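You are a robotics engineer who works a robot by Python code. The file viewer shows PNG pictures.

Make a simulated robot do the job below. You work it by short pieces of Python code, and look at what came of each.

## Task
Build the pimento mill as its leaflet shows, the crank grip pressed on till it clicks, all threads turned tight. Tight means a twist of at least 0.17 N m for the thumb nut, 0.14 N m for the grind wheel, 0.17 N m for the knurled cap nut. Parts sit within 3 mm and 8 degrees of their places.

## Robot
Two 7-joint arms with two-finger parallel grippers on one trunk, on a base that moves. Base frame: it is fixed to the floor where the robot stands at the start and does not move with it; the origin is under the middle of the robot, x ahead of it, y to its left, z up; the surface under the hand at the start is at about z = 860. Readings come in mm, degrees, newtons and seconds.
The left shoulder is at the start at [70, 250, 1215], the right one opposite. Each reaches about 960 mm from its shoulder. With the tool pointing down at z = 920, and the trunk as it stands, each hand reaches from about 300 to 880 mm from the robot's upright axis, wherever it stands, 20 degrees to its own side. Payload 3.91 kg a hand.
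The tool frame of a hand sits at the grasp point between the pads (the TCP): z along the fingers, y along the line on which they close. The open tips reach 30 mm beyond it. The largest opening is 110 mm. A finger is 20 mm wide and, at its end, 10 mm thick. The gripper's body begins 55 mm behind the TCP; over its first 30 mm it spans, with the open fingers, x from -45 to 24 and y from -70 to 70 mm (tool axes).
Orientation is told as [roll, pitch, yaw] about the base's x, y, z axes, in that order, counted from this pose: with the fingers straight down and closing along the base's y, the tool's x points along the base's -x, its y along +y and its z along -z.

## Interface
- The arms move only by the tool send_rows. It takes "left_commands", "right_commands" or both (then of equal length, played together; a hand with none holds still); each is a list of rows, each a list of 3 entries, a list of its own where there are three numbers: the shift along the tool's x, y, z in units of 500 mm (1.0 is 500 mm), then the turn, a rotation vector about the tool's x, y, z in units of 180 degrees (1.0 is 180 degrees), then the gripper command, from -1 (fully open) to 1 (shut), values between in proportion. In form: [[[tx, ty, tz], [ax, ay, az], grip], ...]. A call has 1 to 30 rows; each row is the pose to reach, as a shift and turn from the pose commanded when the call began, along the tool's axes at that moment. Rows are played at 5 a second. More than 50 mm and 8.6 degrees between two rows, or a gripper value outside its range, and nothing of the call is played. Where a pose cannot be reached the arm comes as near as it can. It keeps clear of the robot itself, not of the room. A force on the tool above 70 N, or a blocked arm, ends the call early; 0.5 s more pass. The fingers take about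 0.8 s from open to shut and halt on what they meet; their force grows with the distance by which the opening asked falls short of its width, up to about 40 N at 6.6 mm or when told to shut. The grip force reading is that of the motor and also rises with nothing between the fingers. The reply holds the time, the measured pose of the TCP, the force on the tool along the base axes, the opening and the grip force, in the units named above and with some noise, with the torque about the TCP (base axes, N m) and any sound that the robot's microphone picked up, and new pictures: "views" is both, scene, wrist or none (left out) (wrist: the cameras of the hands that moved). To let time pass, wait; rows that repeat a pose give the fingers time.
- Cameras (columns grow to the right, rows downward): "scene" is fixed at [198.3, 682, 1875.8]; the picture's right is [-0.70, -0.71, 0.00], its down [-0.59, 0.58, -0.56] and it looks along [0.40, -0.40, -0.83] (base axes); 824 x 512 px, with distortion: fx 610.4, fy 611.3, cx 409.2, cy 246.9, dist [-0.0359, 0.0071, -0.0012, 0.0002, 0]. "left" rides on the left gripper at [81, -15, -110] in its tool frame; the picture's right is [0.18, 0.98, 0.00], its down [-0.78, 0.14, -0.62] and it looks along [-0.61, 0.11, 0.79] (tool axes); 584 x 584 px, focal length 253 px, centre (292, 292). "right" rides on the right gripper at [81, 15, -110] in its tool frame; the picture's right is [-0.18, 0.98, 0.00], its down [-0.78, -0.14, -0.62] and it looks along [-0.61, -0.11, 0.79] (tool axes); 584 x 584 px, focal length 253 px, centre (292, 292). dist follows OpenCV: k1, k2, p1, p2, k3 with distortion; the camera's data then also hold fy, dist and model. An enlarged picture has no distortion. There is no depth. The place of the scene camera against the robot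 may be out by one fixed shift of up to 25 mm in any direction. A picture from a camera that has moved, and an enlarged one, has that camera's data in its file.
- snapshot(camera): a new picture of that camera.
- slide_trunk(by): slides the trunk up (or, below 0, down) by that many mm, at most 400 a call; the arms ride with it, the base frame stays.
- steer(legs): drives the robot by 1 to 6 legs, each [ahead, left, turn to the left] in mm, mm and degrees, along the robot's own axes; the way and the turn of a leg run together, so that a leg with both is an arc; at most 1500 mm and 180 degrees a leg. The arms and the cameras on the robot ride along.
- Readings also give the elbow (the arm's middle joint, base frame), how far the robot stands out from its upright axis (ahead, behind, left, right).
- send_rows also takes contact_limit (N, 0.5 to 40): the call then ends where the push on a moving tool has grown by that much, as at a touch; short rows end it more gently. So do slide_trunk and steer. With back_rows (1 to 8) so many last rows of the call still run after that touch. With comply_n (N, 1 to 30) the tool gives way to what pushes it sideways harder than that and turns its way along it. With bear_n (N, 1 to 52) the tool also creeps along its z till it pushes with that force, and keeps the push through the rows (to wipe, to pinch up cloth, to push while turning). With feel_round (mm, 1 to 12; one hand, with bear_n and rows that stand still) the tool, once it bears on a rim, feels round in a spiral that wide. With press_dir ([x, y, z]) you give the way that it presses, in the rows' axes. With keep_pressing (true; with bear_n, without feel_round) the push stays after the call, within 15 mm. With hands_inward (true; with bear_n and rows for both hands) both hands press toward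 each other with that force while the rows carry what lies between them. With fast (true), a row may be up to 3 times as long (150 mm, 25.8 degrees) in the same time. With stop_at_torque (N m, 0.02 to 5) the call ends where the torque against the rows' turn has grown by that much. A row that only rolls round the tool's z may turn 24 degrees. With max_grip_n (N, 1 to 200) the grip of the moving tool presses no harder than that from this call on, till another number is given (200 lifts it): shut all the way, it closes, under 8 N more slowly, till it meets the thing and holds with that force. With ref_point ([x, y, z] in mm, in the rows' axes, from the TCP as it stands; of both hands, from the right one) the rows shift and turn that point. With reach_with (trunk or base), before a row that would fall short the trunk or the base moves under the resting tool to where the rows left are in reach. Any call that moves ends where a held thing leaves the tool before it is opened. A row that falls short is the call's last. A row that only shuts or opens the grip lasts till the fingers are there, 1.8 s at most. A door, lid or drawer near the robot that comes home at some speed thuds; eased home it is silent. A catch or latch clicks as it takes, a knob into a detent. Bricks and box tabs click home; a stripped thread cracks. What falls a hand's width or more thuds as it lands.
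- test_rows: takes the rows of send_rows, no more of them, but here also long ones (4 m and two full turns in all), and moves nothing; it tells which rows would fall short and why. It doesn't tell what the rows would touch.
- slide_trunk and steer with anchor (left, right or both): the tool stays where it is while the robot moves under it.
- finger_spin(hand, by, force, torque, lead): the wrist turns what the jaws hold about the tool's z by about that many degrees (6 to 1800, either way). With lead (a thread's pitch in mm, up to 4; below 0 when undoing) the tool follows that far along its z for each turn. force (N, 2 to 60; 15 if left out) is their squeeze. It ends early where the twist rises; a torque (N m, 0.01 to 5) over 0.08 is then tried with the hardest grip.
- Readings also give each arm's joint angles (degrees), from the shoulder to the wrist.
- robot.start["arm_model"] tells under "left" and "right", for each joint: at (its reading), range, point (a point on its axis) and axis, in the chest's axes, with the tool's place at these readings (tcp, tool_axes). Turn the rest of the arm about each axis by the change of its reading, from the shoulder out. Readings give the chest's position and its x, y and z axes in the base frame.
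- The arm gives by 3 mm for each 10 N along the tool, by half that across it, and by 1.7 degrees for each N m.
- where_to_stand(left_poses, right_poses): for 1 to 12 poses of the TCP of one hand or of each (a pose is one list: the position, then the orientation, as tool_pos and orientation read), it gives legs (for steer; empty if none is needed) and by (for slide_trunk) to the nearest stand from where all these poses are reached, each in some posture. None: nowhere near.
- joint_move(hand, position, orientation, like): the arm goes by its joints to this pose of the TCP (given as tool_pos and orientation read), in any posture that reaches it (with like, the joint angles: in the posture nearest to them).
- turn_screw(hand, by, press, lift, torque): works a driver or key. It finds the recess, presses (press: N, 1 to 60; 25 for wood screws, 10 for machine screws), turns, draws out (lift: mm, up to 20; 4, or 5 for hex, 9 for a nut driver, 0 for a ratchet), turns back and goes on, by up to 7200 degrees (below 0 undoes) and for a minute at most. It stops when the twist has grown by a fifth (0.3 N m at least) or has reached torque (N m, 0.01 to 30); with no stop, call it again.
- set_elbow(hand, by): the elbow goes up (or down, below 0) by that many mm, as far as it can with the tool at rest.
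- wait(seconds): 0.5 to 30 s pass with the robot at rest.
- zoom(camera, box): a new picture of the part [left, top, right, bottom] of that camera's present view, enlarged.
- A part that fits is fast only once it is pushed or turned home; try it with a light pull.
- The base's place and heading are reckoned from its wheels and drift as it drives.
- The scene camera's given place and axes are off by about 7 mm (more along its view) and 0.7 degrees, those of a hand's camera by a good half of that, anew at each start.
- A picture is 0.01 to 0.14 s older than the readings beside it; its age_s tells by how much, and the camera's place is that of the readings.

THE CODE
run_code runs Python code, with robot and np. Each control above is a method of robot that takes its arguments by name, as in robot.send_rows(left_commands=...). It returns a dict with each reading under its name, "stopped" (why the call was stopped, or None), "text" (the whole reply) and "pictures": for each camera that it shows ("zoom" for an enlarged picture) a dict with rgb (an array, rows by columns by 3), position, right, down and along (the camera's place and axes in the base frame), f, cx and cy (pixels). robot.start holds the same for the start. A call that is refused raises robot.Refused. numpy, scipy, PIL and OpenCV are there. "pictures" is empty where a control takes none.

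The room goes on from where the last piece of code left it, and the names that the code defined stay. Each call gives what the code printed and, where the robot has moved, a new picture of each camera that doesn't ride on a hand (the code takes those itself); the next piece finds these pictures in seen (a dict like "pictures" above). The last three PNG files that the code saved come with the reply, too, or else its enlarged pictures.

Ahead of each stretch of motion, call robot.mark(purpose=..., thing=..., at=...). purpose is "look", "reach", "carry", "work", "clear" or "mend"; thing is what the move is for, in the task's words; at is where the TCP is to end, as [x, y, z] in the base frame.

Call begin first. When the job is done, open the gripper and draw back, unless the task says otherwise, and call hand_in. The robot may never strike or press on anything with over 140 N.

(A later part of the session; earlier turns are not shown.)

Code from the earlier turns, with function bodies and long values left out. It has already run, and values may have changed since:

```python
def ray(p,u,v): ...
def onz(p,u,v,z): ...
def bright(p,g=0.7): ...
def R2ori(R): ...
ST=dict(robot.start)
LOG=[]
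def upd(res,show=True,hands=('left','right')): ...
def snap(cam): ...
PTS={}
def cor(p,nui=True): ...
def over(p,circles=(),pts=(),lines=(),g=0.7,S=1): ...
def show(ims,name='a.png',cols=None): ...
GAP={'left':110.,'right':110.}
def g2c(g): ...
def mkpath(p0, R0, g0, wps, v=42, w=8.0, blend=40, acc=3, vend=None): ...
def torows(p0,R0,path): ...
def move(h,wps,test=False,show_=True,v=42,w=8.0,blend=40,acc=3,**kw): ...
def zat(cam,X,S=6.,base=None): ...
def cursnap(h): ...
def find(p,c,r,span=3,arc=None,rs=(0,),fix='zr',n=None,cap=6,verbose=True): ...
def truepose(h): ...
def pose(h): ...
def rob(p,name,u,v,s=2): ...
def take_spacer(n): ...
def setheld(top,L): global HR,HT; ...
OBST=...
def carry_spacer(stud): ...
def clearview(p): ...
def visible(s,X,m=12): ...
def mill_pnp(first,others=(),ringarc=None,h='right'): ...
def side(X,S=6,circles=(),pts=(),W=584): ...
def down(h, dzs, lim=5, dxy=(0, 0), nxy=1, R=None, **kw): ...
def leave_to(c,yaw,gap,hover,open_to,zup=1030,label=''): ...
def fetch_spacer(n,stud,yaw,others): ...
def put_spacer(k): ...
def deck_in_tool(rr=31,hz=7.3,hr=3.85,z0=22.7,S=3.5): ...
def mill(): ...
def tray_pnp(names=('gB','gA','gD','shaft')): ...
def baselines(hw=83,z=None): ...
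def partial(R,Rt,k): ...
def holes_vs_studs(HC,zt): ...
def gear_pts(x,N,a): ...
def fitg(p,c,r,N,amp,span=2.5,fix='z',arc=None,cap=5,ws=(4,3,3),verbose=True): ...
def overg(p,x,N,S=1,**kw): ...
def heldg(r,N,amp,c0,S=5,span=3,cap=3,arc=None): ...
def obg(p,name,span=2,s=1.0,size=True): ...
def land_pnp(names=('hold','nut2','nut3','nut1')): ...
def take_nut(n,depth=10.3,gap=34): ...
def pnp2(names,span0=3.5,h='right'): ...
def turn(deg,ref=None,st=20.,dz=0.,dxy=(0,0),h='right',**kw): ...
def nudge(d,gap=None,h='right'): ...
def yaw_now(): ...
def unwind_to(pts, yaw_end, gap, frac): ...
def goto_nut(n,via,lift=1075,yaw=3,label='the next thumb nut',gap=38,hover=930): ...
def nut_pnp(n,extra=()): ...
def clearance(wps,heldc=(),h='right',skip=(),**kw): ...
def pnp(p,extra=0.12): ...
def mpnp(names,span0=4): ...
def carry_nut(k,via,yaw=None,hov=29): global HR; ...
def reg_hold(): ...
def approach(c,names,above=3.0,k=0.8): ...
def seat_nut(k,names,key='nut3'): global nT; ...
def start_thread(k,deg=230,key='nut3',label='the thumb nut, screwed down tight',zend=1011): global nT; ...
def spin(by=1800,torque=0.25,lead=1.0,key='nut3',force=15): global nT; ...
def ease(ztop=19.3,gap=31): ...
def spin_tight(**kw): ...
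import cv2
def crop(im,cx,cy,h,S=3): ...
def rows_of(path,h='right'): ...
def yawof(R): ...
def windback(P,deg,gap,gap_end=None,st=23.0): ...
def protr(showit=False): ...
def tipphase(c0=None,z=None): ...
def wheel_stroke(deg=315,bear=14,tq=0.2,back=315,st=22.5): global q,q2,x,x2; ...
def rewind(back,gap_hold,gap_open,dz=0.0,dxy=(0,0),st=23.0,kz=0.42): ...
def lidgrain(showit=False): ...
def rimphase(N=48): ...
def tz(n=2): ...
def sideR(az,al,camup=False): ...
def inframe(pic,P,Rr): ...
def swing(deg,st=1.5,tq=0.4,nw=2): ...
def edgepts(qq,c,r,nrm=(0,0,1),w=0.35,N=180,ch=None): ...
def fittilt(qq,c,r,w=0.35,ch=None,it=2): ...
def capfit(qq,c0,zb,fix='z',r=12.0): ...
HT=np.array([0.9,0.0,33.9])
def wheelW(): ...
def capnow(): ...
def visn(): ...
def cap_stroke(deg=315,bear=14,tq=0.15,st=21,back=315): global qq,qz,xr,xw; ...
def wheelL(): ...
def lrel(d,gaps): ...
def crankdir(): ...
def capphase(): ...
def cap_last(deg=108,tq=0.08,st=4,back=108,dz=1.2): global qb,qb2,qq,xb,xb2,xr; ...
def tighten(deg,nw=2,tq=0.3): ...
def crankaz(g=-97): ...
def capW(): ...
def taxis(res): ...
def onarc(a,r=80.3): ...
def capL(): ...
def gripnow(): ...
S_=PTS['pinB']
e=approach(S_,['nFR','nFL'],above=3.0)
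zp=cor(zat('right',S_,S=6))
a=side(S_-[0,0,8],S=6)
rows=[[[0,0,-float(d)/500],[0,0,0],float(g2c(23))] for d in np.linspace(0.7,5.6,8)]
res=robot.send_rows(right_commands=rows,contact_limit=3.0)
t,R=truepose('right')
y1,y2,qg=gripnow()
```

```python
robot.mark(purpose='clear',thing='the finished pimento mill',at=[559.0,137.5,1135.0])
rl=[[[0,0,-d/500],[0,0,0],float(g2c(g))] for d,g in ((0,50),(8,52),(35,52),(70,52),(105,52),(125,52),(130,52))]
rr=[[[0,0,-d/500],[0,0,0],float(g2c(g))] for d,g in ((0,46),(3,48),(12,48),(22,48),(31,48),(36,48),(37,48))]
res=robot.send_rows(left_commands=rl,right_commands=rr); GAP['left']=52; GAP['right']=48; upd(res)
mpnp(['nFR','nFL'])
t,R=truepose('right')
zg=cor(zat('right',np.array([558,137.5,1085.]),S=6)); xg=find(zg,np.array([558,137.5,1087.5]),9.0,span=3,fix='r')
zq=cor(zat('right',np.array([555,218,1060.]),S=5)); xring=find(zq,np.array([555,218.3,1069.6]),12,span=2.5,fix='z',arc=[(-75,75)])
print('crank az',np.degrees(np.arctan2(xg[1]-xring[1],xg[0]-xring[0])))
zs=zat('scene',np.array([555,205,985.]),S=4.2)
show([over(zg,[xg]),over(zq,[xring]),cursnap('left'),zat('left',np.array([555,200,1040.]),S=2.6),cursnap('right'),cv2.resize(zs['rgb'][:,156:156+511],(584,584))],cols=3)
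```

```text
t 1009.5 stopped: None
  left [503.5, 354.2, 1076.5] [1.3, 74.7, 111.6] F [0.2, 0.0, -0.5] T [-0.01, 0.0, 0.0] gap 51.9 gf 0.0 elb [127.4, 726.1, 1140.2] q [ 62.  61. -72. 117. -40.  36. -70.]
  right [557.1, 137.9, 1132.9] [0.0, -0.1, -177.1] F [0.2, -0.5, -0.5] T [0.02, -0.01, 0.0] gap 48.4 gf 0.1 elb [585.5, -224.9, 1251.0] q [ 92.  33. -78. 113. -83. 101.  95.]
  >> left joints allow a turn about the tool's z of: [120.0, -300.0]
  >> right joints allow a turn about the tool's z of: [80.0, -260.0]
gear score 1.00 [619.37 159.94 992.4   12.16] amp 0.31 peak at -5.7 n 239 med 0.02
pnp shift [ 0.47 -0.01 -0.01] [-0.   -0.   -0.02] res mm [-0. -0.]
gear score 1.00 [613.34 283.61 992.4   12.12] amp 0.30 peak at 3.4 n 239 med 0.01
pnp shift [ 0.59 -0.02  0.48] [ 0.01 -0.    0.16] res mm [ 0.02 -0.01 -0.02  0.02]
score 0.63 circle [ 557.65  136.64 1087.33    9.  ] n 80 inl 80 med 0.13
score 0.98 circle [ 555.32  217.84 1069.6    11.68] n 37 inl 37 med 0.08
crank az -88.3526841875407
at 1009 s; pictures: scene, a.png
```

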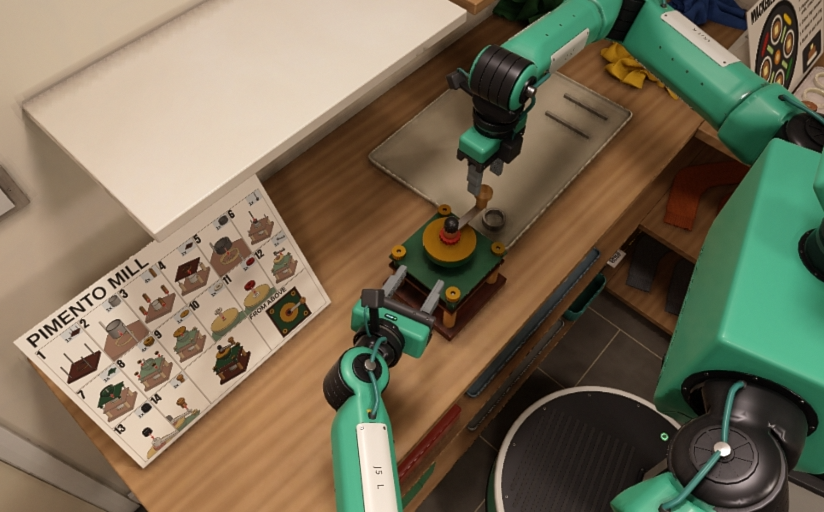

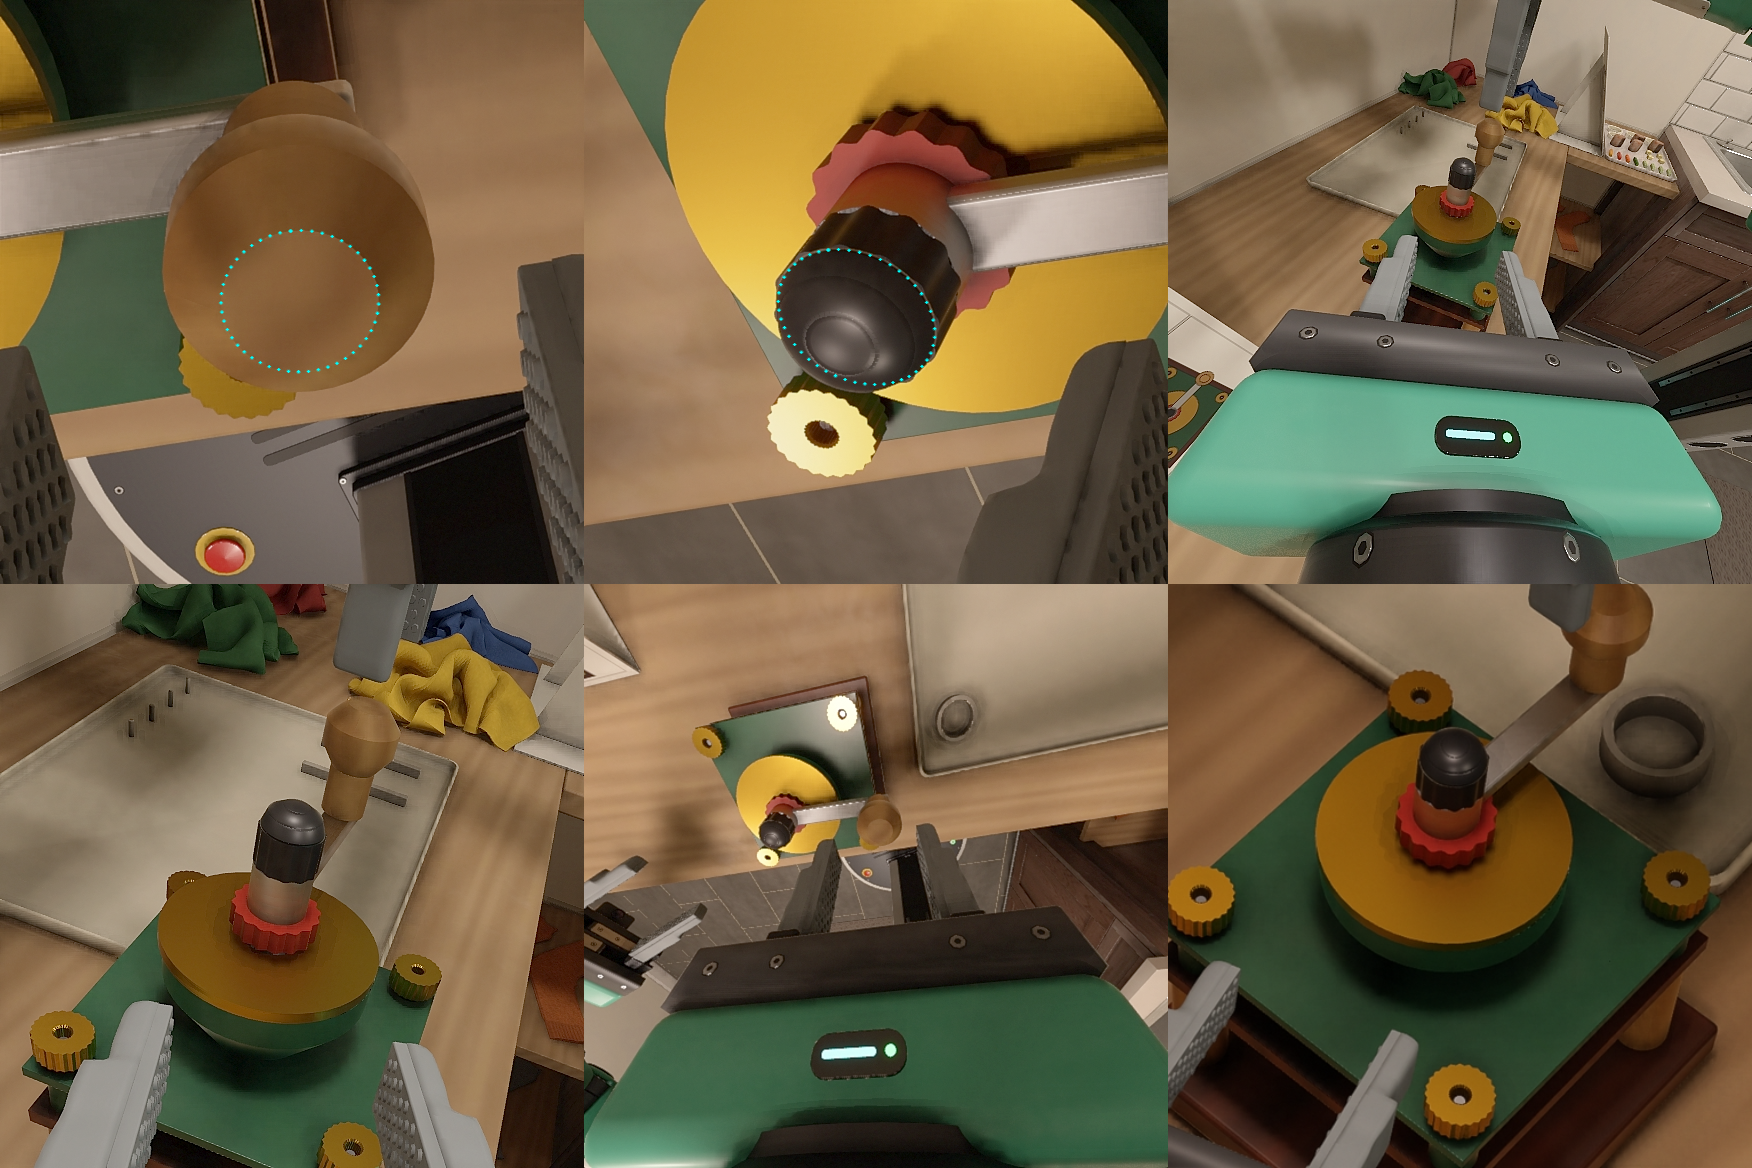

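```python
r=robot.snapshot(camera='scene'); sc=r['pictures']['scene']
r2=robot.snapshot(camera='right'); pr=r2['pictures']['right']
r3=robot.snapshot(camera='left'); pl=r3['pictures']['left']
print(r3['text'])
from PIL import Image
Image.fromarray(sc['rgb']).resize((1648,1024),Image.LANCZOS).save('a_scene.png')
Image.fromarray(np.hstack([pr['rgb'],pl['rgb']])).save('a_hands.png')
```

```text
taken
at 1009 s; pictures: a_scene.png, a_hands.png
```

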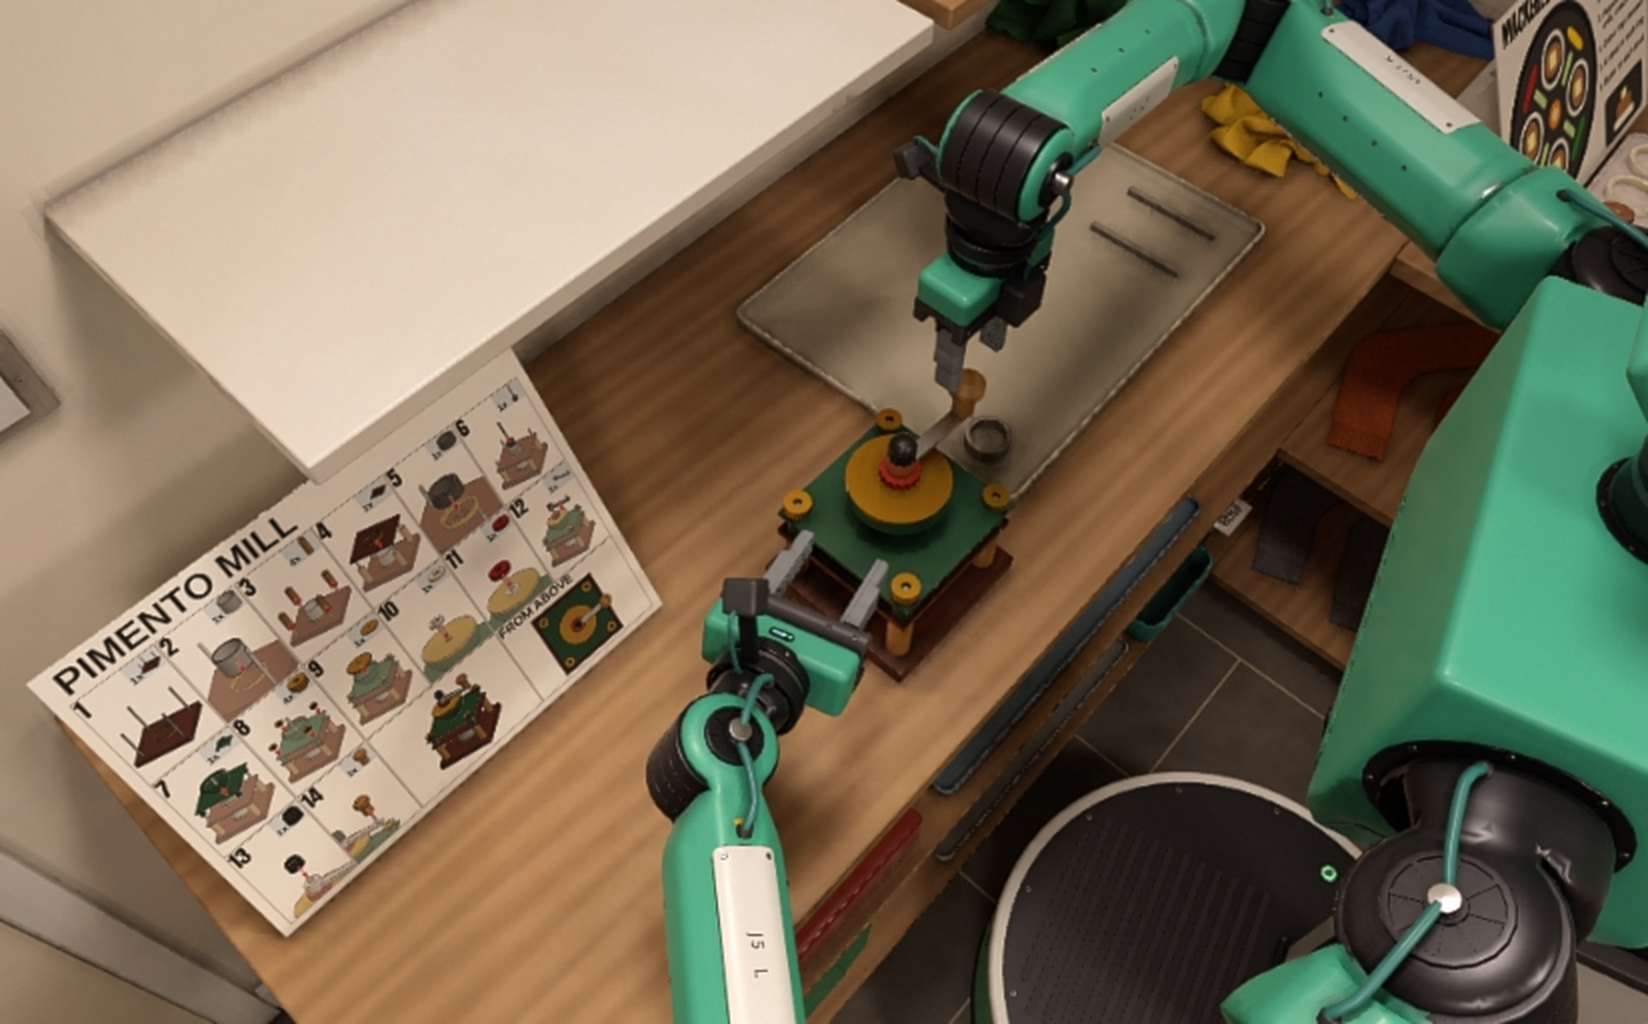

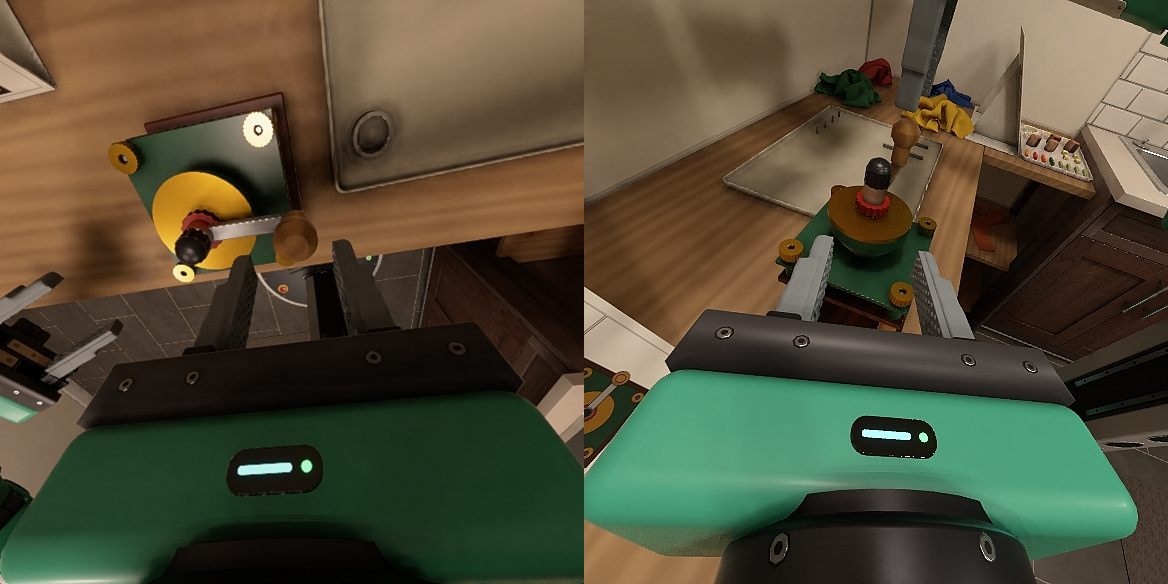

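```python
print(OBST)
print(pose('right')[0], R2ori(pose('right')[1]), GAP)
print(pose('left')[0], R2ori(pose('left')[1]))
print({k:v for k,v in ST.items() if k not in ('pictures','text')})
```

```text
{'grip': (np.float64(582.7538899120542), np.float64(-226.55024270075714), 16.5, 910), 'mill': (np.float64(554.476604775231), np.float64(218.45931528356235), 100, 977), 'burr': (np.float64(554.4501276045935), np.float64(218.37658719653217), 25, 973), 'shaftB': (554, 218, 4, 1066), 'hopB': (554.1, 217.8, 46, 1025), 'nFR': (np.float64(619.8649577162021), np.float64(159.93385028876966), 12.5, 992), 'nNL': (np.float64(489.0880307250483), np.float64(276.9734658470696), 12.5, 992), 'nNR': (np.float64(496.03217900645836), np.float64(153.04147214045219), 12.5, 993), 'nFL': (612.9, 283.9, 12.5, 993), 'pinB': (559.8, 138.2, 6, 1063), 'hubB': (555, 218, 18, 1057)}
[ 558.51  138.47 1136.47] [   0.08   -0.15 -176.86] {'left': 52, 'right': 48}
[ 502.77  354.83 1077.52] [  1.31  74.69 111.55]
{'stopped': None, 'time': 1009.5, 'left_tool_pos': [503.5, 354.2, 1076.5], 'left_orientation': [1.3, 74.7, 111.6], 'left_ft_force': [0.2, 0.0, -0.5], 'left_ft_torque': [-0.01, 0.0, 0.0], 'left_finger_gap': 51.9, 'left_grasp_force': 0.0, 'left_joint angles': [61.7, 61.4, -72.4, 116.6, -40.4, 36.1, -69.5], 'left_elbow': [127.4, 726.1, 1140.2], 'right_tool_pos': [557.1, 137.9, 1132.9], 'right_orientation': [0.0, -0.1, -177.1], 'right_ft_force': [0.2, -0.5, -0.5], 'right_ft_torque': [0.02, -0.01, 0.0], 'right_finger_gap': 48.4, 'right_grasp_force': 0.1, 'right_joint angles': [92.0, 33.1, -77.9, 113.4, -83.2, 101.4, 95.1], 'right_elbow': [585.5, -224.9, 1251.0], 'trunk travel left (down, up)': [-669.0, 271.0], 'robot x, y, heading': [56.1, 89.3, 17.0], 'stands out': [597.0, 290.0, 672.0, 525.0], 'chest position':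 [59.1, 87.0, 1235.2], 'chest axes': [[0.9564, 0.292, -0.0037], [-0.292, 0.9564, -0.0007], [0.0033, 0.0017, 1.0]], 'arm_model': {'left': {'at': [92.57, 41.26, -66.01, 95.44, -85.41, 115.25, -124.39], 'range': [[-66.0, 170.0], [-23.0, 147.0], [-147.0, 147.0], [2.0, 144.0], [-164.0, 164.0], [-115.0, 115.0], [-172.0, 172.0]], 'point': [[65.2, 174.2, 0.6], [65.2, 249.8, 0.6], [155.3, 328.9, 5.0], [377.2, 499.8, 24.1], [453.4, 423.3, 76.5], [581.2, 235.5, 184.7], [581.6, 235.5, 129.7]], 'axis': [[0.0, -1.0, -0.0002], [-0.0488, -0.0002, 0.9988], [-0.7509, -0.6594, -0.0368], [0.3124, -0.3055, -0.8995], [-0.508, 0.7464, -0.43], [0.8251, 0.5649, 0.0056], [-0.0067, -0.0001, 1.0]], 'slides': [False, False, False, False, False, False, False], 'tcp': [582.5, 235.5, -5.3], 'tool_axes': [[-1.0, -0.0002, -0.0067], [-0.0002, 1.0, 0.0001], [0.0067, 0.0001, -1.0]]}, 'right': {'at': [84.67, 39.86, -56.69, 130.49, -72.94, 115.12, -86.81], 'range': [[-66.0, 170.0], [-23.0, 147.0], [-147.0, 147.0], [2.0, 144.0], [-164.0, 164.0], [-115.0, 115.0], [-172.0, 172.0]], 'point': [[65.2, -174.6, 0.6], [65.2, -250.2, 0.6], [157.0, -327.1, -7.7], [382.7, -493.7, -16.8], [395.6, -388.1, 38.8], [382.1, -160.7, 145.6], [382.5, -160.7, 90.6]], 'axis': [[0.0, -1.0, -0.0002], [-0.089, 0.0002, -0.996], [0.7646, -0.6409, -0.0684], [-0.2761, -0.4217, 0.8637], [-0.0536, 0.904, 0.4242], [-0.9984, -0.0559, -0.0069], [0.0069, 0.0, -1.0]], 'slides': [False, False, False, False, False, False, False], 'tcp': [383.4, -160.7, -44.4], 'tool_axes': [[-1.0, -0.0002, -0.0069], [-0.0002, 1.0, 0.0], [0.0069, 0.0, -1.0]]}}, "left joints allow a turn about the tool's z of": [120.0, -300.0], 'stopped in row 8 (left hand)': 'the torque grew by the amount asked; the commanded pose is now the measured one', 'left_mean force': [-3.61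, 0.35, 0.02], 'right_mean force': [0.16, 0.07, -0.01], "right joints allow a turn about the tool's z of": [80.0, -260.0], 'stopped in row 7 (right hand)': "the force on the tool changed by as much as was asked; the commanded pose now lies on the row's line, as far along as the tool got", 'stopped in row 26 (right hand)': "the force on the tool changed by as much as was asked; the commanded pose now lies on the row's line, as far along as the tool got", 'stopped in row 4 (right hand)': "the force on the tool changed by as much as was asked; the commanded pose now lies on the row's line, as far along as the tool got", 'stopped in row 11 (right hand)': 'the torque grew by the amount asked; the commanded pose is now the measured one', 'stopped in row 13 (right hand)': "the force on the tool changed by as much as was asked; the commanded pose now lies on the row's line, as far along as the tool got", 'stopped in row 14 (right hand)': "the force on the tool changed by as much as was asked; the commanded pose now lies on the row's line, as far along as the tool got", 'stopped in row 8 (right hand)': "the force on the tool changed by as much as was asked; the commanded pose now lies on the row's line, as far along as the tool got", 'fingers rolled': 900.0, 'strokes': 6, 'stopped in row 12 (right hand)': "the force on the tool changed by as much as was asked; the commanded pose now lies on the row's line, as far along as the tool got", 'stopped in row 20 (right hand)': "the force on the tool changed by as much as was asked; the commanded pose now lies on the row's line, as far along as the tool got", 'stopped in row 16 (right hand)': "the force on the tool changed by as much as was asked; the commanded pose now lies on the row's line, as far along as the tool got", 'stopped in row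 29 (right hand)': 'the torque grew by the amount asked; the commanded pose is now the measured one', 'stopped in row 5 (right hand)': "the force on the tool changed by as much as was asked; the commanded pose now lies on the row's line, as far along as the tool got", 'right_still pressing with': 50, 'stopped in row 18 (right hand)': "the force on the tool changed by as much as was asked; the commanded pose now lies on the row's line, as far along as the tool got", 'stopped in row 21 (right hand)': 'the torque grew by the amount asked; the commanded pose is now the measured one', 'stopped in row 3 (left hand)': 'the torque grew by the amount asked; the commanded pose is now the measured one', 'heard': 'snap'}
at 1009 s; pictures: none, as the robot has not moved
```

```python
s=snap('scene'); c=cor(s)
for n,(u,v) in dict(leafR=(330.5,303.5),leafL=(144,467.5),trayFL=(369,158),trayNL=(507,250),baseNL=(450,340),baseNR=(506,283)).items():
    print(n,onz(c,u,v,860).round(0))
cr=cor(cursnap('right'))
print('leaf corner (right cam)',onz(cr,55,90,860).round(0), 'tray NL',onz(cr,338,193,865).round(0),'tray far',onz(cr,320,2,865).round(0))
z1=zat('scene',np.array([554,218,930.]),4)
z2=zat('scene',np.array([780,380,880.]),3)
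show([bright(z1)['rgb'],bright(z2)['rgb']],'a.png',2)
```

```text
leafR [680. 398. 860.]
leafL [661. 815. 860.]
trayFL [899.  97. 860.]
trayNL [525.  64. 860.]
baseNL [469. 291. 860.]
baseNR [476. 124. 860.]
leaf corner (right cam) [678. 406. 860.] tray NL [520.  76. 865.] tray far [709.  92. 865.]
at 1009 s; pictures: a.png
```

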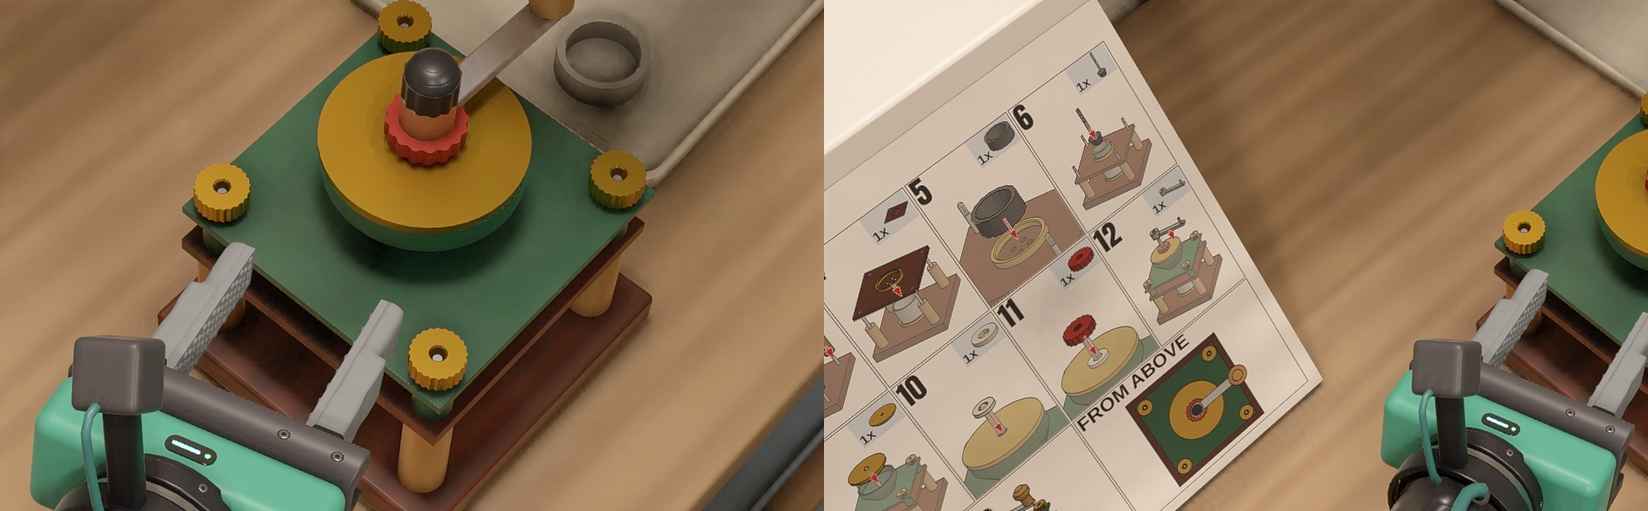

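```python
C0=np.array([554.4,218.4]); a=np.radians(3.15); ex=np.array([np.cos(a),np.sin(a),0]); ey=np.array([-np.sin(a),np.cos(a),0])
def sq(C,w,z): 
    c=np.array([C[0],C[1],z]); P=[c+sx*w*ex+sy*w*ey for sx,sy in((-1,-1),(-1,1),(1,1),(1,-1))]
    return [(P[i],P[(i+1)%4]) for i in range(4)]
z1=zat('scene',np.array([520,218,900.]),4.5); c1=cor(z1)
zr=zat('right',np.array([600,190,900.]),2.5); c2=cor(zr)
im1=over(c1,[[489.1,277,992.4,12.5],[496,153,992.4,12.5]],lines=sq(C0,83,884.5)+sq(C0,83,860))
im2=over(c2,[[619.9,159.9,992.4,12.5],[612.9,283.9,992.4,12.5]],lines=sq(C0,83,884.5))
show([im1,im2],'a.png',2)
Rp=sideR(183.15,55,True)
face=np.array([*C0,895.])-83*ex
Pc=face-25.4*ex   # TCP at touch
print('TCP at touch',Pc)
D=np.array([211.8,55.,0])
wpsR=[((505,150,1140),None,None)]
wpsR=[((455,175,1120),sideR(183.15,65,True),80),(Pc-18*ex+[0,0,110],Rp,104),(Pc-14*ex,Rp,104)]
OBST['grip']=(558,137,17,1088); OBST['mill']=(554.4,218.4,85,977)
clearance(wpsR,blend=50)
move('right',wpsR+[(Pc,Rp,104),(Pc+D,Rp,104)],test=True)
```

```text
TCP at touch [446.16 212.44 895.  ]
clear: {'grip': 16, 'mill': 25, 'nNL': 21, 'nNR': 21, 'pinB': 44} shelf []
17 rows; every row is in reach
at 1009 s; pictures: scene, a.png
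```

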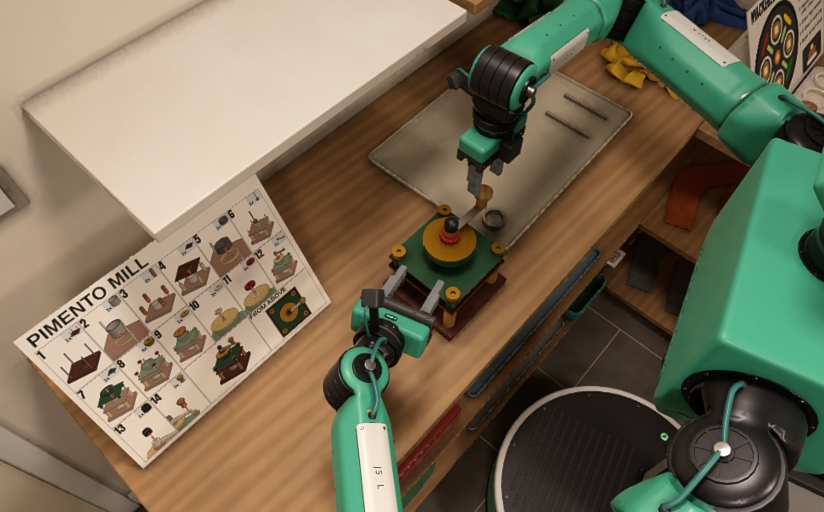

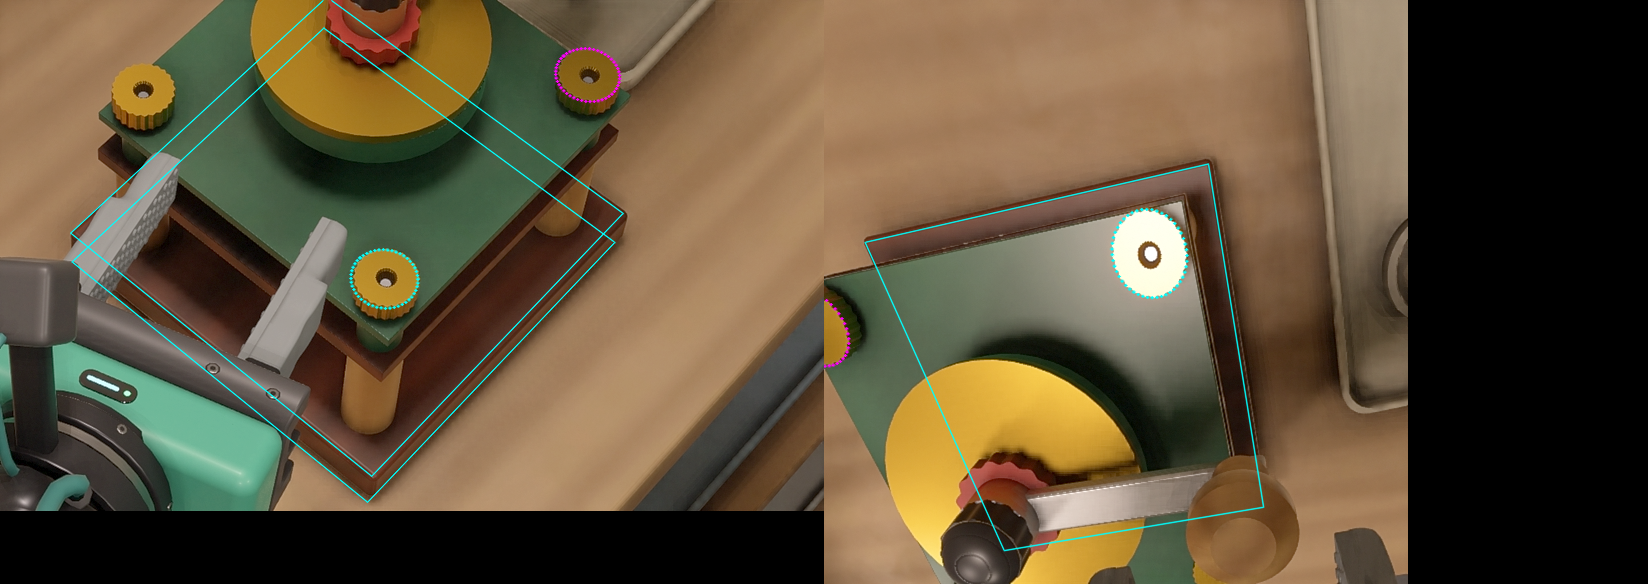

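```python
s=snap('scene')
zA=zat('scene',np.array([465,298,872.]),10,base=s); zB=zat('scene',np.array([474,130,872.]),10,base=s)
cA,cB=cor(zA),cor(zB)
show([over(cA,g=0.55),over(cB,g=0.55),over(cA,lines=sq(C0,85,880)+sq(C0,85,860),g=0.55),over(cB,lines=sq(C0,85,880)+sq(C0,85,860),g=0.55)],'a.png',2)
```

```text
at 1009 s; pictures: a.png
```

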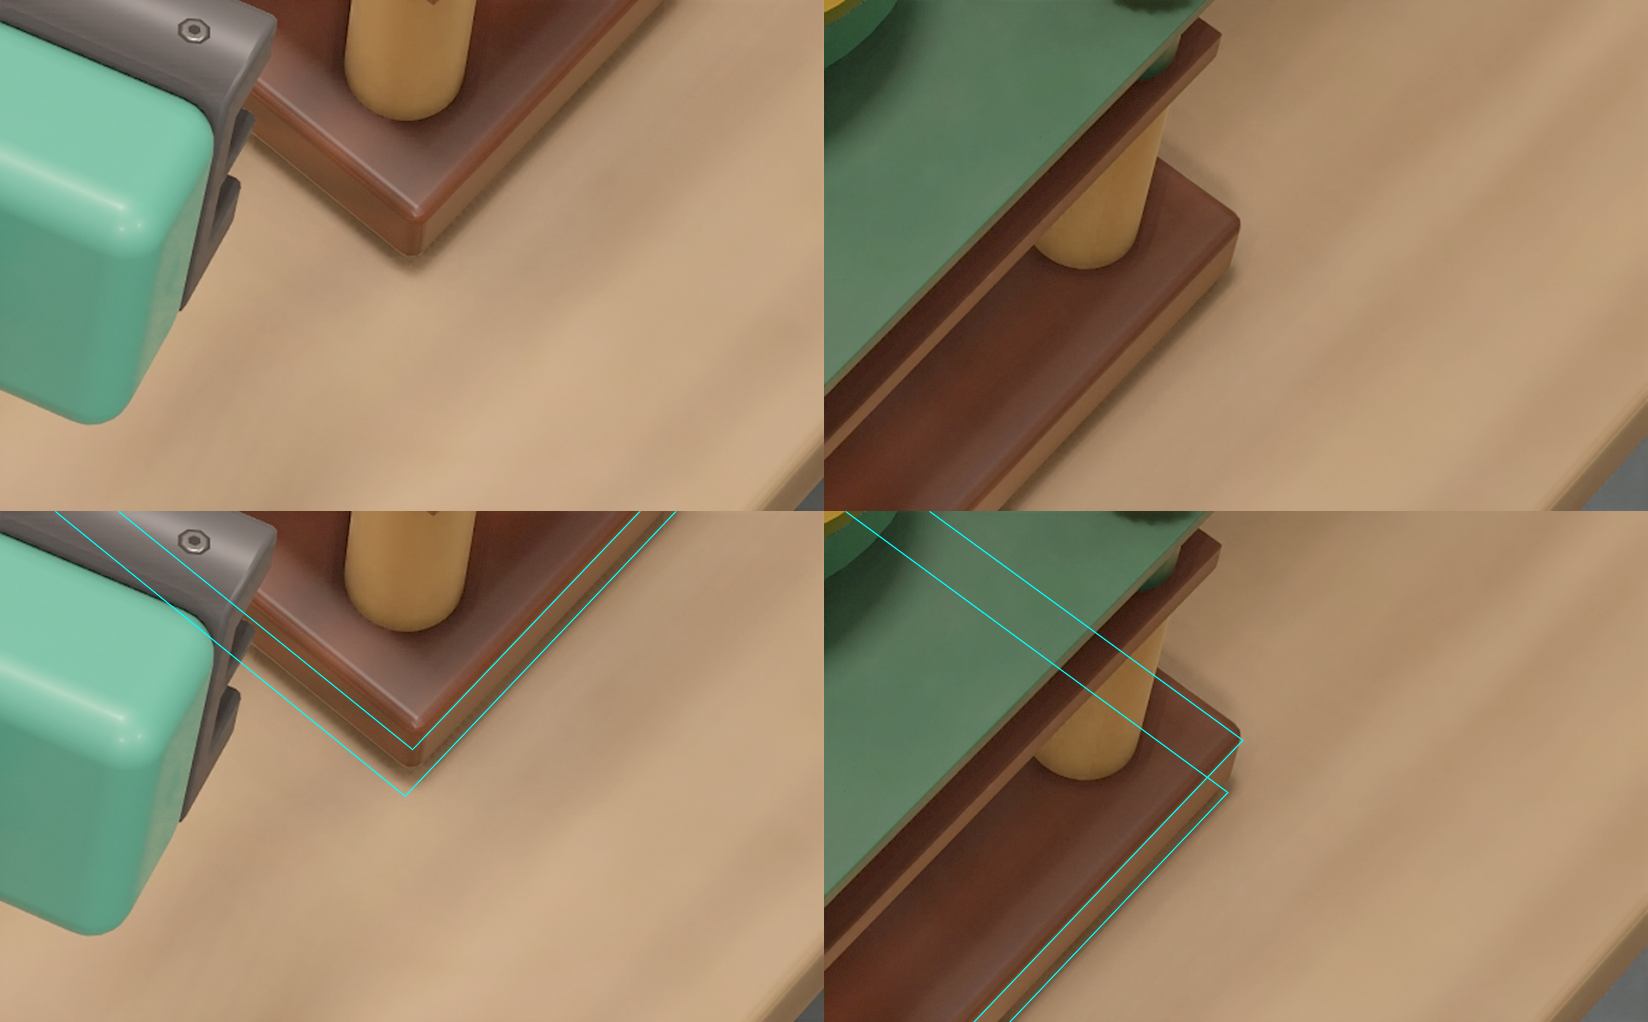

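```python
print({k:np.round(v,1) for k,v in PTS.items()})
s=snap('scene')
zA=zat('scene',np.array([679,400,862.]),8,base=s); zB=zat('right',np.array([679,403,862.]),6)
cA,cB=cor(zA),cor(zB)
show([over(cA,g=0.6),over(cB,g=0.6)],'a.png',2)
print(min((l['right_tool_pos'][2],l['time']) for l in LOG if 'right_tool_pos' in l), min((l['left_tool_pos'][2],l['time']) for l in LOG if 'left_tool_pos' in l))
for l in LOG[:14]:
    print(l.get('time'),l.get('left_tool_pos'),l.get('left_ft_force'),l.get('right_tool_pos'),l.get('right_ft_force'))
```

```text
{'bFL': array([824.8, 342.8, 884.5]), 'bFR': array([831.3, 219. , 884.5]), 'bNL': array([700.9, 336.2, 884.4]), 'bNR': array([707.5, 212.4, 884.4]), 'burr': array([826.8, -56.9, 890.2]), 'cup': array([825.1,  22.9, 908.8]), 'gA': array([ 610.4, -145.3,  893.1]), 'gB': array([601. , -21.6, 893.1]), 'gC': array([ 734. , -135.9,  893.1]), 'gD': array([724.7, -12.3, 893.1]), 'hub': array([ 874.2, -189.8,  884.1]), 'lid': array([ 791.2, -278.9,  879.2]), 'nut1': array([ 572.7, -173.2,  881.2]), 'nut2': array([559.2, -27.4, 881.2]), 'nut3': array([634.2,  47. , 881.2]), 'nut4': array([ 870.5, -124.9,  881.2]), 'pA': array([ 590.7, -403.7,  884.4]), 'pB': array([ 581.2, -279.9,  884.4]), 'pC': array([ 705. , -270.4,  884.4]), 'pD': array([ 714.5, -394.1,  884.3]), 'pin': array([ 793.1, -193.7,  891.4]), 'red': array([ 699.4, -191. ,  875.4]), 'shaft': array([587.9,  34.6, 981.5]), 'sp1': array([ 878.3, -223.9,  924.2]), 'sp2': array([ 882.1, -273.8,  924.2]), 'sp3': array([ 886. , -323.7,  924.2]), 'sp4': array([ 889.8, -373.7,  924.2]), 'tipFL': array([824.7, 342.8, 987.2]), 'tipFR': array([831.3, 219. , 987.2]), 'tipNL': array([700.9, 336.2, 987.3]), 'tipNR': array([707.5, 212.4, 987.3]), 'wash': array([ 774.4, -380.1,  869.7]), 'cup2':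 array([825.6,  24. , 909.8]), 'ring': array([766.2, 277.6, 890.1]), 'ringB': array([554.4, 218.4, 890.1]), 'mFL': array([612.9, 283.9, 884.4]), 'mFR': array([619.9, 160. , 884.4]), 'mNL': array([489. , 277. , 884.4]), 'mNR': array([496. , 153. , 884.4]), 'tFL': array([612.9, 283.9, 987.3]), 'tFR': array([619.9, 159.9, 987.3]), 'tNL': array([489.1, 277. , 987.3]), 'tNR': array([496. , 153. , 987.2]), 'dring': array([ 647.8, -337. ,  892.5]), 'gtop': array([ 582.8, -226.6,  908.6]), 'dringB': array([554.4, 218.8, 957.6]), 'burrB': array([555. , 218.5, 973. ]), 'hrim': array([667.7, -78.8, 935.3]), 'hold': array([588. ,  34.3, 882.1]), 'hrimB': array([ 553.8,  218.3, 1019.7]), 'shaftB': array([ 555.2,  218.1, 1065.7]), 'holdM': array([588. ,  34.7, 882.1]), 'nNR': array([496. , 153. , 992.4]), 'nNL': array([489.1, 277. , 992.4]), 'nFL': array([612.9, 283.9, 992.4]), 'nFR': array([619.9, 159.9, 992.4]), 'lidB': array([ 555. ,  218.3, 1024.7]), 'redB': array([ 554.4,  218. , 1038.6]), 'hubB': array([ 555.2,  218.3, 1056.9]), 'cap': array([ 820.9, -379.9,  879.7]), 'pinB': array([ 558.3,  137.6, 1063.5])}
(893.3, 671.9) (911.5, 11.4)
2.0 [552.2, 483.7, 1204.8] [0.4, 0.1, -0.2] [477.5, 46.3, 1167.7] [0.2, -0.2, -0.6]
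5.4 [614.7, 291.5, 1039.6] [-1.1, 0.2, -0.7] [478.6, 47.0, 1166.9] [0.4, 0.4, -0.2]
7.6 [762.0, 276.1, 964.1] [-0.4, -0.2, 0.2] [478.8, 46.5, 1166.9] [-0.4, -0.6, -0.6]
9.1 [765.9, 276.6, 922.0] [0.3, 0.2, 0.8] [478.6, 46.8, 1166.9] [0.5, 0.6, -0.3]
11.4 [766.7, 275.9, 911.5] [0.6, -0.4, 1.5] [478.9, 46.5, 1166.8] [-0.2, 0.7, -1.0]
12.3 [768.2, 277.3, 911.8] [-0.5, 1.7, 0.0] [478.8, 46.8, 1166.9] [0.0, -0.3, -0.9]
13.3 [758.3, 273.7, 912.6] [5.1, 1.0, 0.8] [479.0, 46.6, 1166.8] [0.6, 0.0, -0.2]
16.1 [552.8, 218.1, 912.6] [2.0, 0.5, 0.3] [478.9, 46.9, 1166.8] [-0.4, -0.9, 0.2]
16.8 [554.2, 218.3, 913.1] [-0.6, -0.3, -0.5] [478.8, 46.9, 1166.8] [-0.2, 0.2, -1.3]
20.6 [585.9, 441.9, 993.6] [0.8, -0.3, 0.9] [478.0, 47.2, 1166.0] [0.5, -0.7, -0.4]
24.3 [586.0, 441.7, 993.7] [-0.2, 0.5, 0.8] [824.4, 21.4, 964.7] [0.1, 0.5, -0.1]
25.9 [586.1, 441.8, 993.6] [-0.2, 0.5, -0.7] [825.8, 22.8, 919.4] [-0.4, 0.5, -0.3]
26.5 [586.0, 441.9, 993.6] [0.2, 0.7, 0.8] [826.0, 22.9, 919.5] [0.6, -0.3, 0.2]
30.4 [586.5, 442.4, 992.9] [0.0, -0.4, 0.5] [552.6, 217.5, 963.3] [-0.6, -0.3, -0.7]
at 1009 s; pictures: a.png
```

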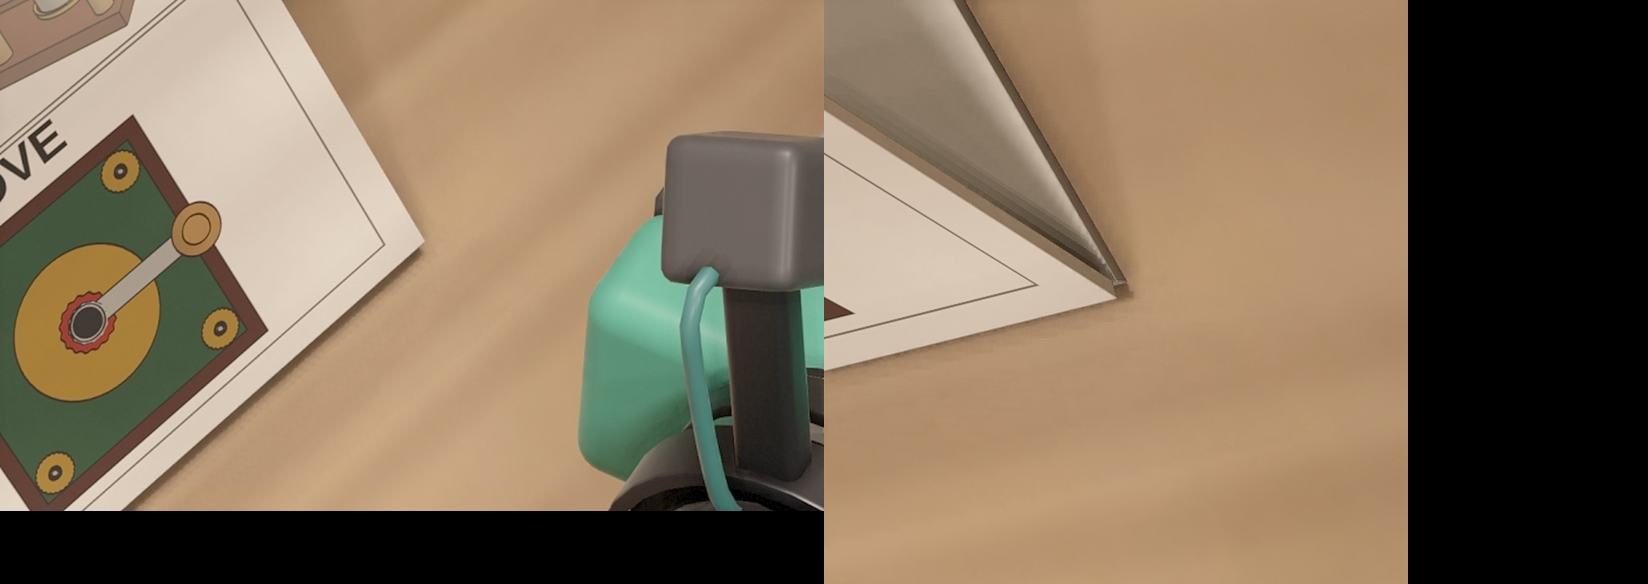

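```python
def tri(pa,uva,pb,uvb):
    o1,d1=ray(pa,*uva);o2,d2=ray(pb,*uvb);t=np.linalg.lstsq(np.c_[d1,-d2],o2-o1,rcond=None)[0];return o1+t[0]*d1,o2+t[1]*d2
print(tri(cA,(425,241),cB,(293,297)))
Rp=sideR(183.15,60,True)
face=np.array([*C0,898.5])-85*ex
Pc=face-23.7*ex
Pa=Pc-12*ex+[0,0,9]
wpsR=[((450,175,1125),sideR(183.15,68,True),80),(Pc-20*ex+[0,0,120],Rp,104),(Pa,Rp,104)]
clearance(wpsR,blend=50)
pL,RL=pose('left'); pR,RR=pose('right')
pathR=mkpath(pR,RR,GAP['right'],wpsR,v=36,w=7,blend=50,acc=3)
pathL=mkpath(pL,RL,GAP['left'],[((480,465,1125),None,70)],v=24,w=7,blend=40,acc=3)
n=max(len(pathR),len(pathL)); pathL+= [pathL[-1]]*(n-len(pathL)); pathR+=[pathR[-1]]*(n-len(pathR))
rowsL,rowsR=torows(pL,RL,pathL),torows(pR,RR,pathR)
t=robot.test_rows(left_commands=rowsL,right_commands=rowsR);print(n,t['text'])
if 'every row is in reach' in t['text'] and 'short' not in t['text']:
    robot.mark(purpose='reach',thing="pimento mill's base",at=[float(x) for x in Pa])
    res=upd(robot.send_rows(left_commands=rowsL,right_commands=rowsR));GAP['right']=104;GAP['left']=70
    pr=cursnap('right')
    z1=zat('scene',np.array([470,214,900.]),4.5)
    show([over(cor(pr),lines=sq(C0,85,884.5)),over(cor(z1))],'a.png',2)
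```

```text
(array([676.59, 397.62, 869.08]), array([677.54, 397.98, 869.43]))
clear: {'grip': 17, 'mill': 26, 'nNL': 21, 'nNR': 21, 'pinB': 45} shelf []
12 every row is in reach
t 1012.3 stopped: None
  left [480.6, 464.5, 1124.9] [0.5, 74.8, 110.8] F [-0.5, -0.2, 0.4] T [-0.02, 0.0, 0.02] gap 70.0 gf 0.1 elb [58.8, 739.8, 1174.9] q [ 61.  73. -65. 112. -29.  52. -77.]
  right [434.7, 211.8, 904.0] [0.1, 30.1, -176.8] F [-0.3, -0.1, -0.2] T [0.02, -0.01, -0.02] gap 104.1 gf 0.1 elb [587.8, -40.8, 1197.8] q [  86.    6. -116.  124. -129.   93.  138.]
  >> left joints allow a turn about the tool's z of: [120.0, -280.0]
  >> right joints allow a turn about the tool's z of: [60.0, -190.0]
at 1012 s; pictures: scene, a.png
```

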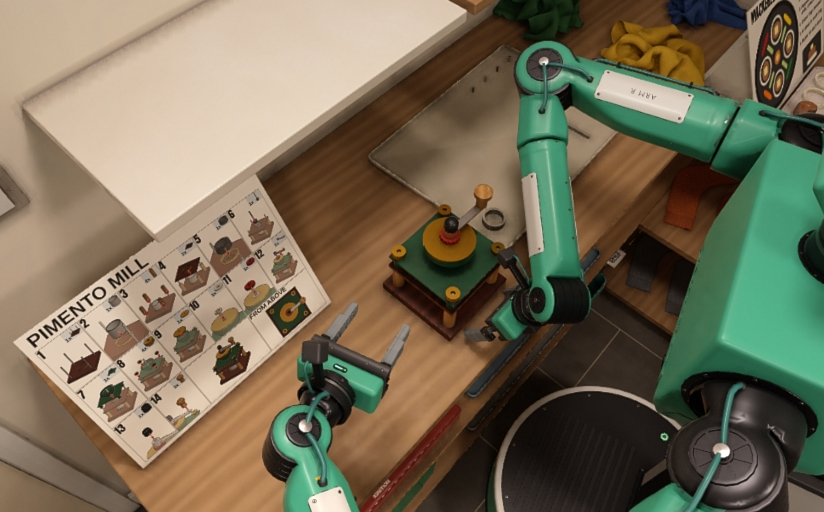

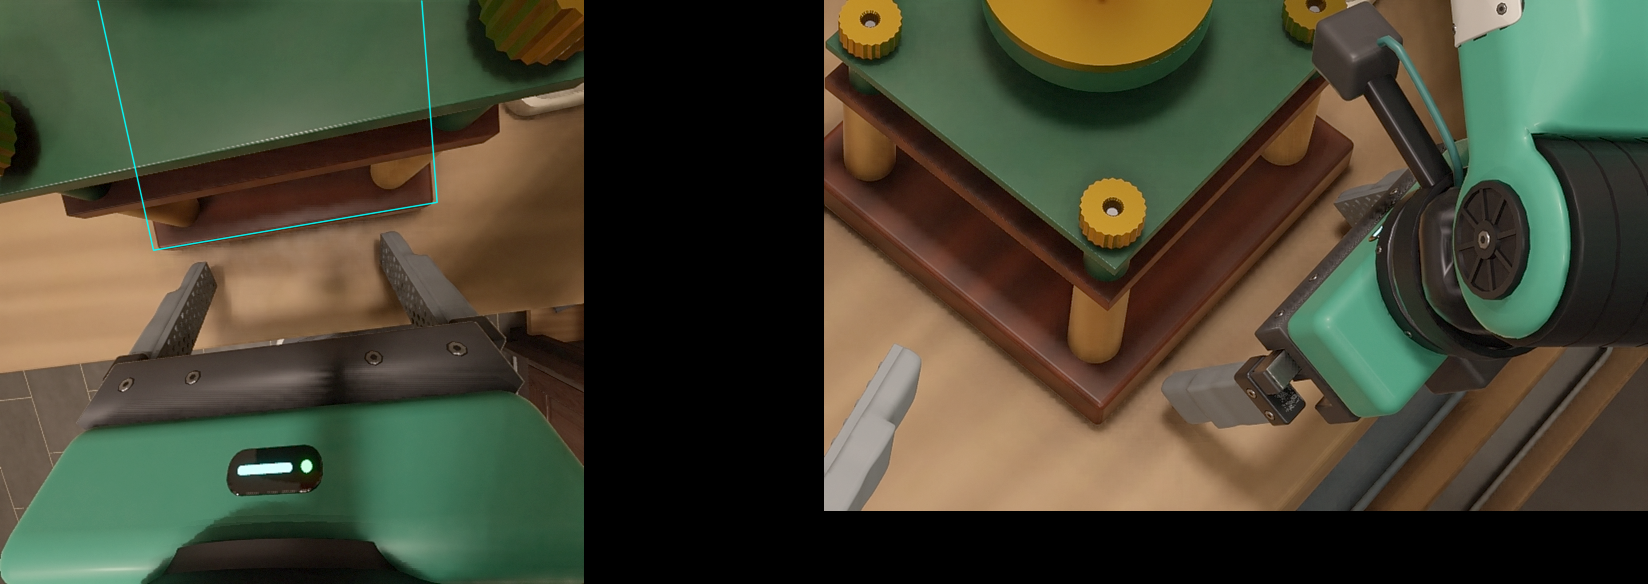

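```python
p,R=pose('right'); print(p,R2ori(R))
D=np.array([211.8,56.,0]); u=D/np.linalg.norm(D)
P1=p+7*ex+[0,0,-8.]; P2=p+14*ex+[0,0,-8.]; P3=P2+u*55
robot.mark(purpose='carry',thing='pimento mill',at=[float(x) for x in P2+D+2*ex])
res=move('right',[(P1,None,None),(P2,None,None),(P3,None,None)],v=5,blend=4,acc=1,contact_limit=18)
pr=cursnap('right')
z1=zat('scene',np.array([530,230,900.]),4.5)
show([over(cor(pr)),over(cor(z1))],'a.png',2)
```

```text
[433.94 211.96 905.36] [   0.17   30.03 -176.77]
t 1015.7 stopped: None
  right [494.1, 226.2, 896.4] [0.0, 29.3, -177.1] F [-12.5, 0.1, -0.2] T [0.0, 0.27, -0.16] gap 104.1 gf 0.2 elb [588.9, -64.5, 1211.6] q [  88.   10. -116.  116. -129.   85.  130.]
  >> right joints allow a turn about the tool's z of: [80.0, -320.0]
at 1016 s; pictures: scene, a.png
```

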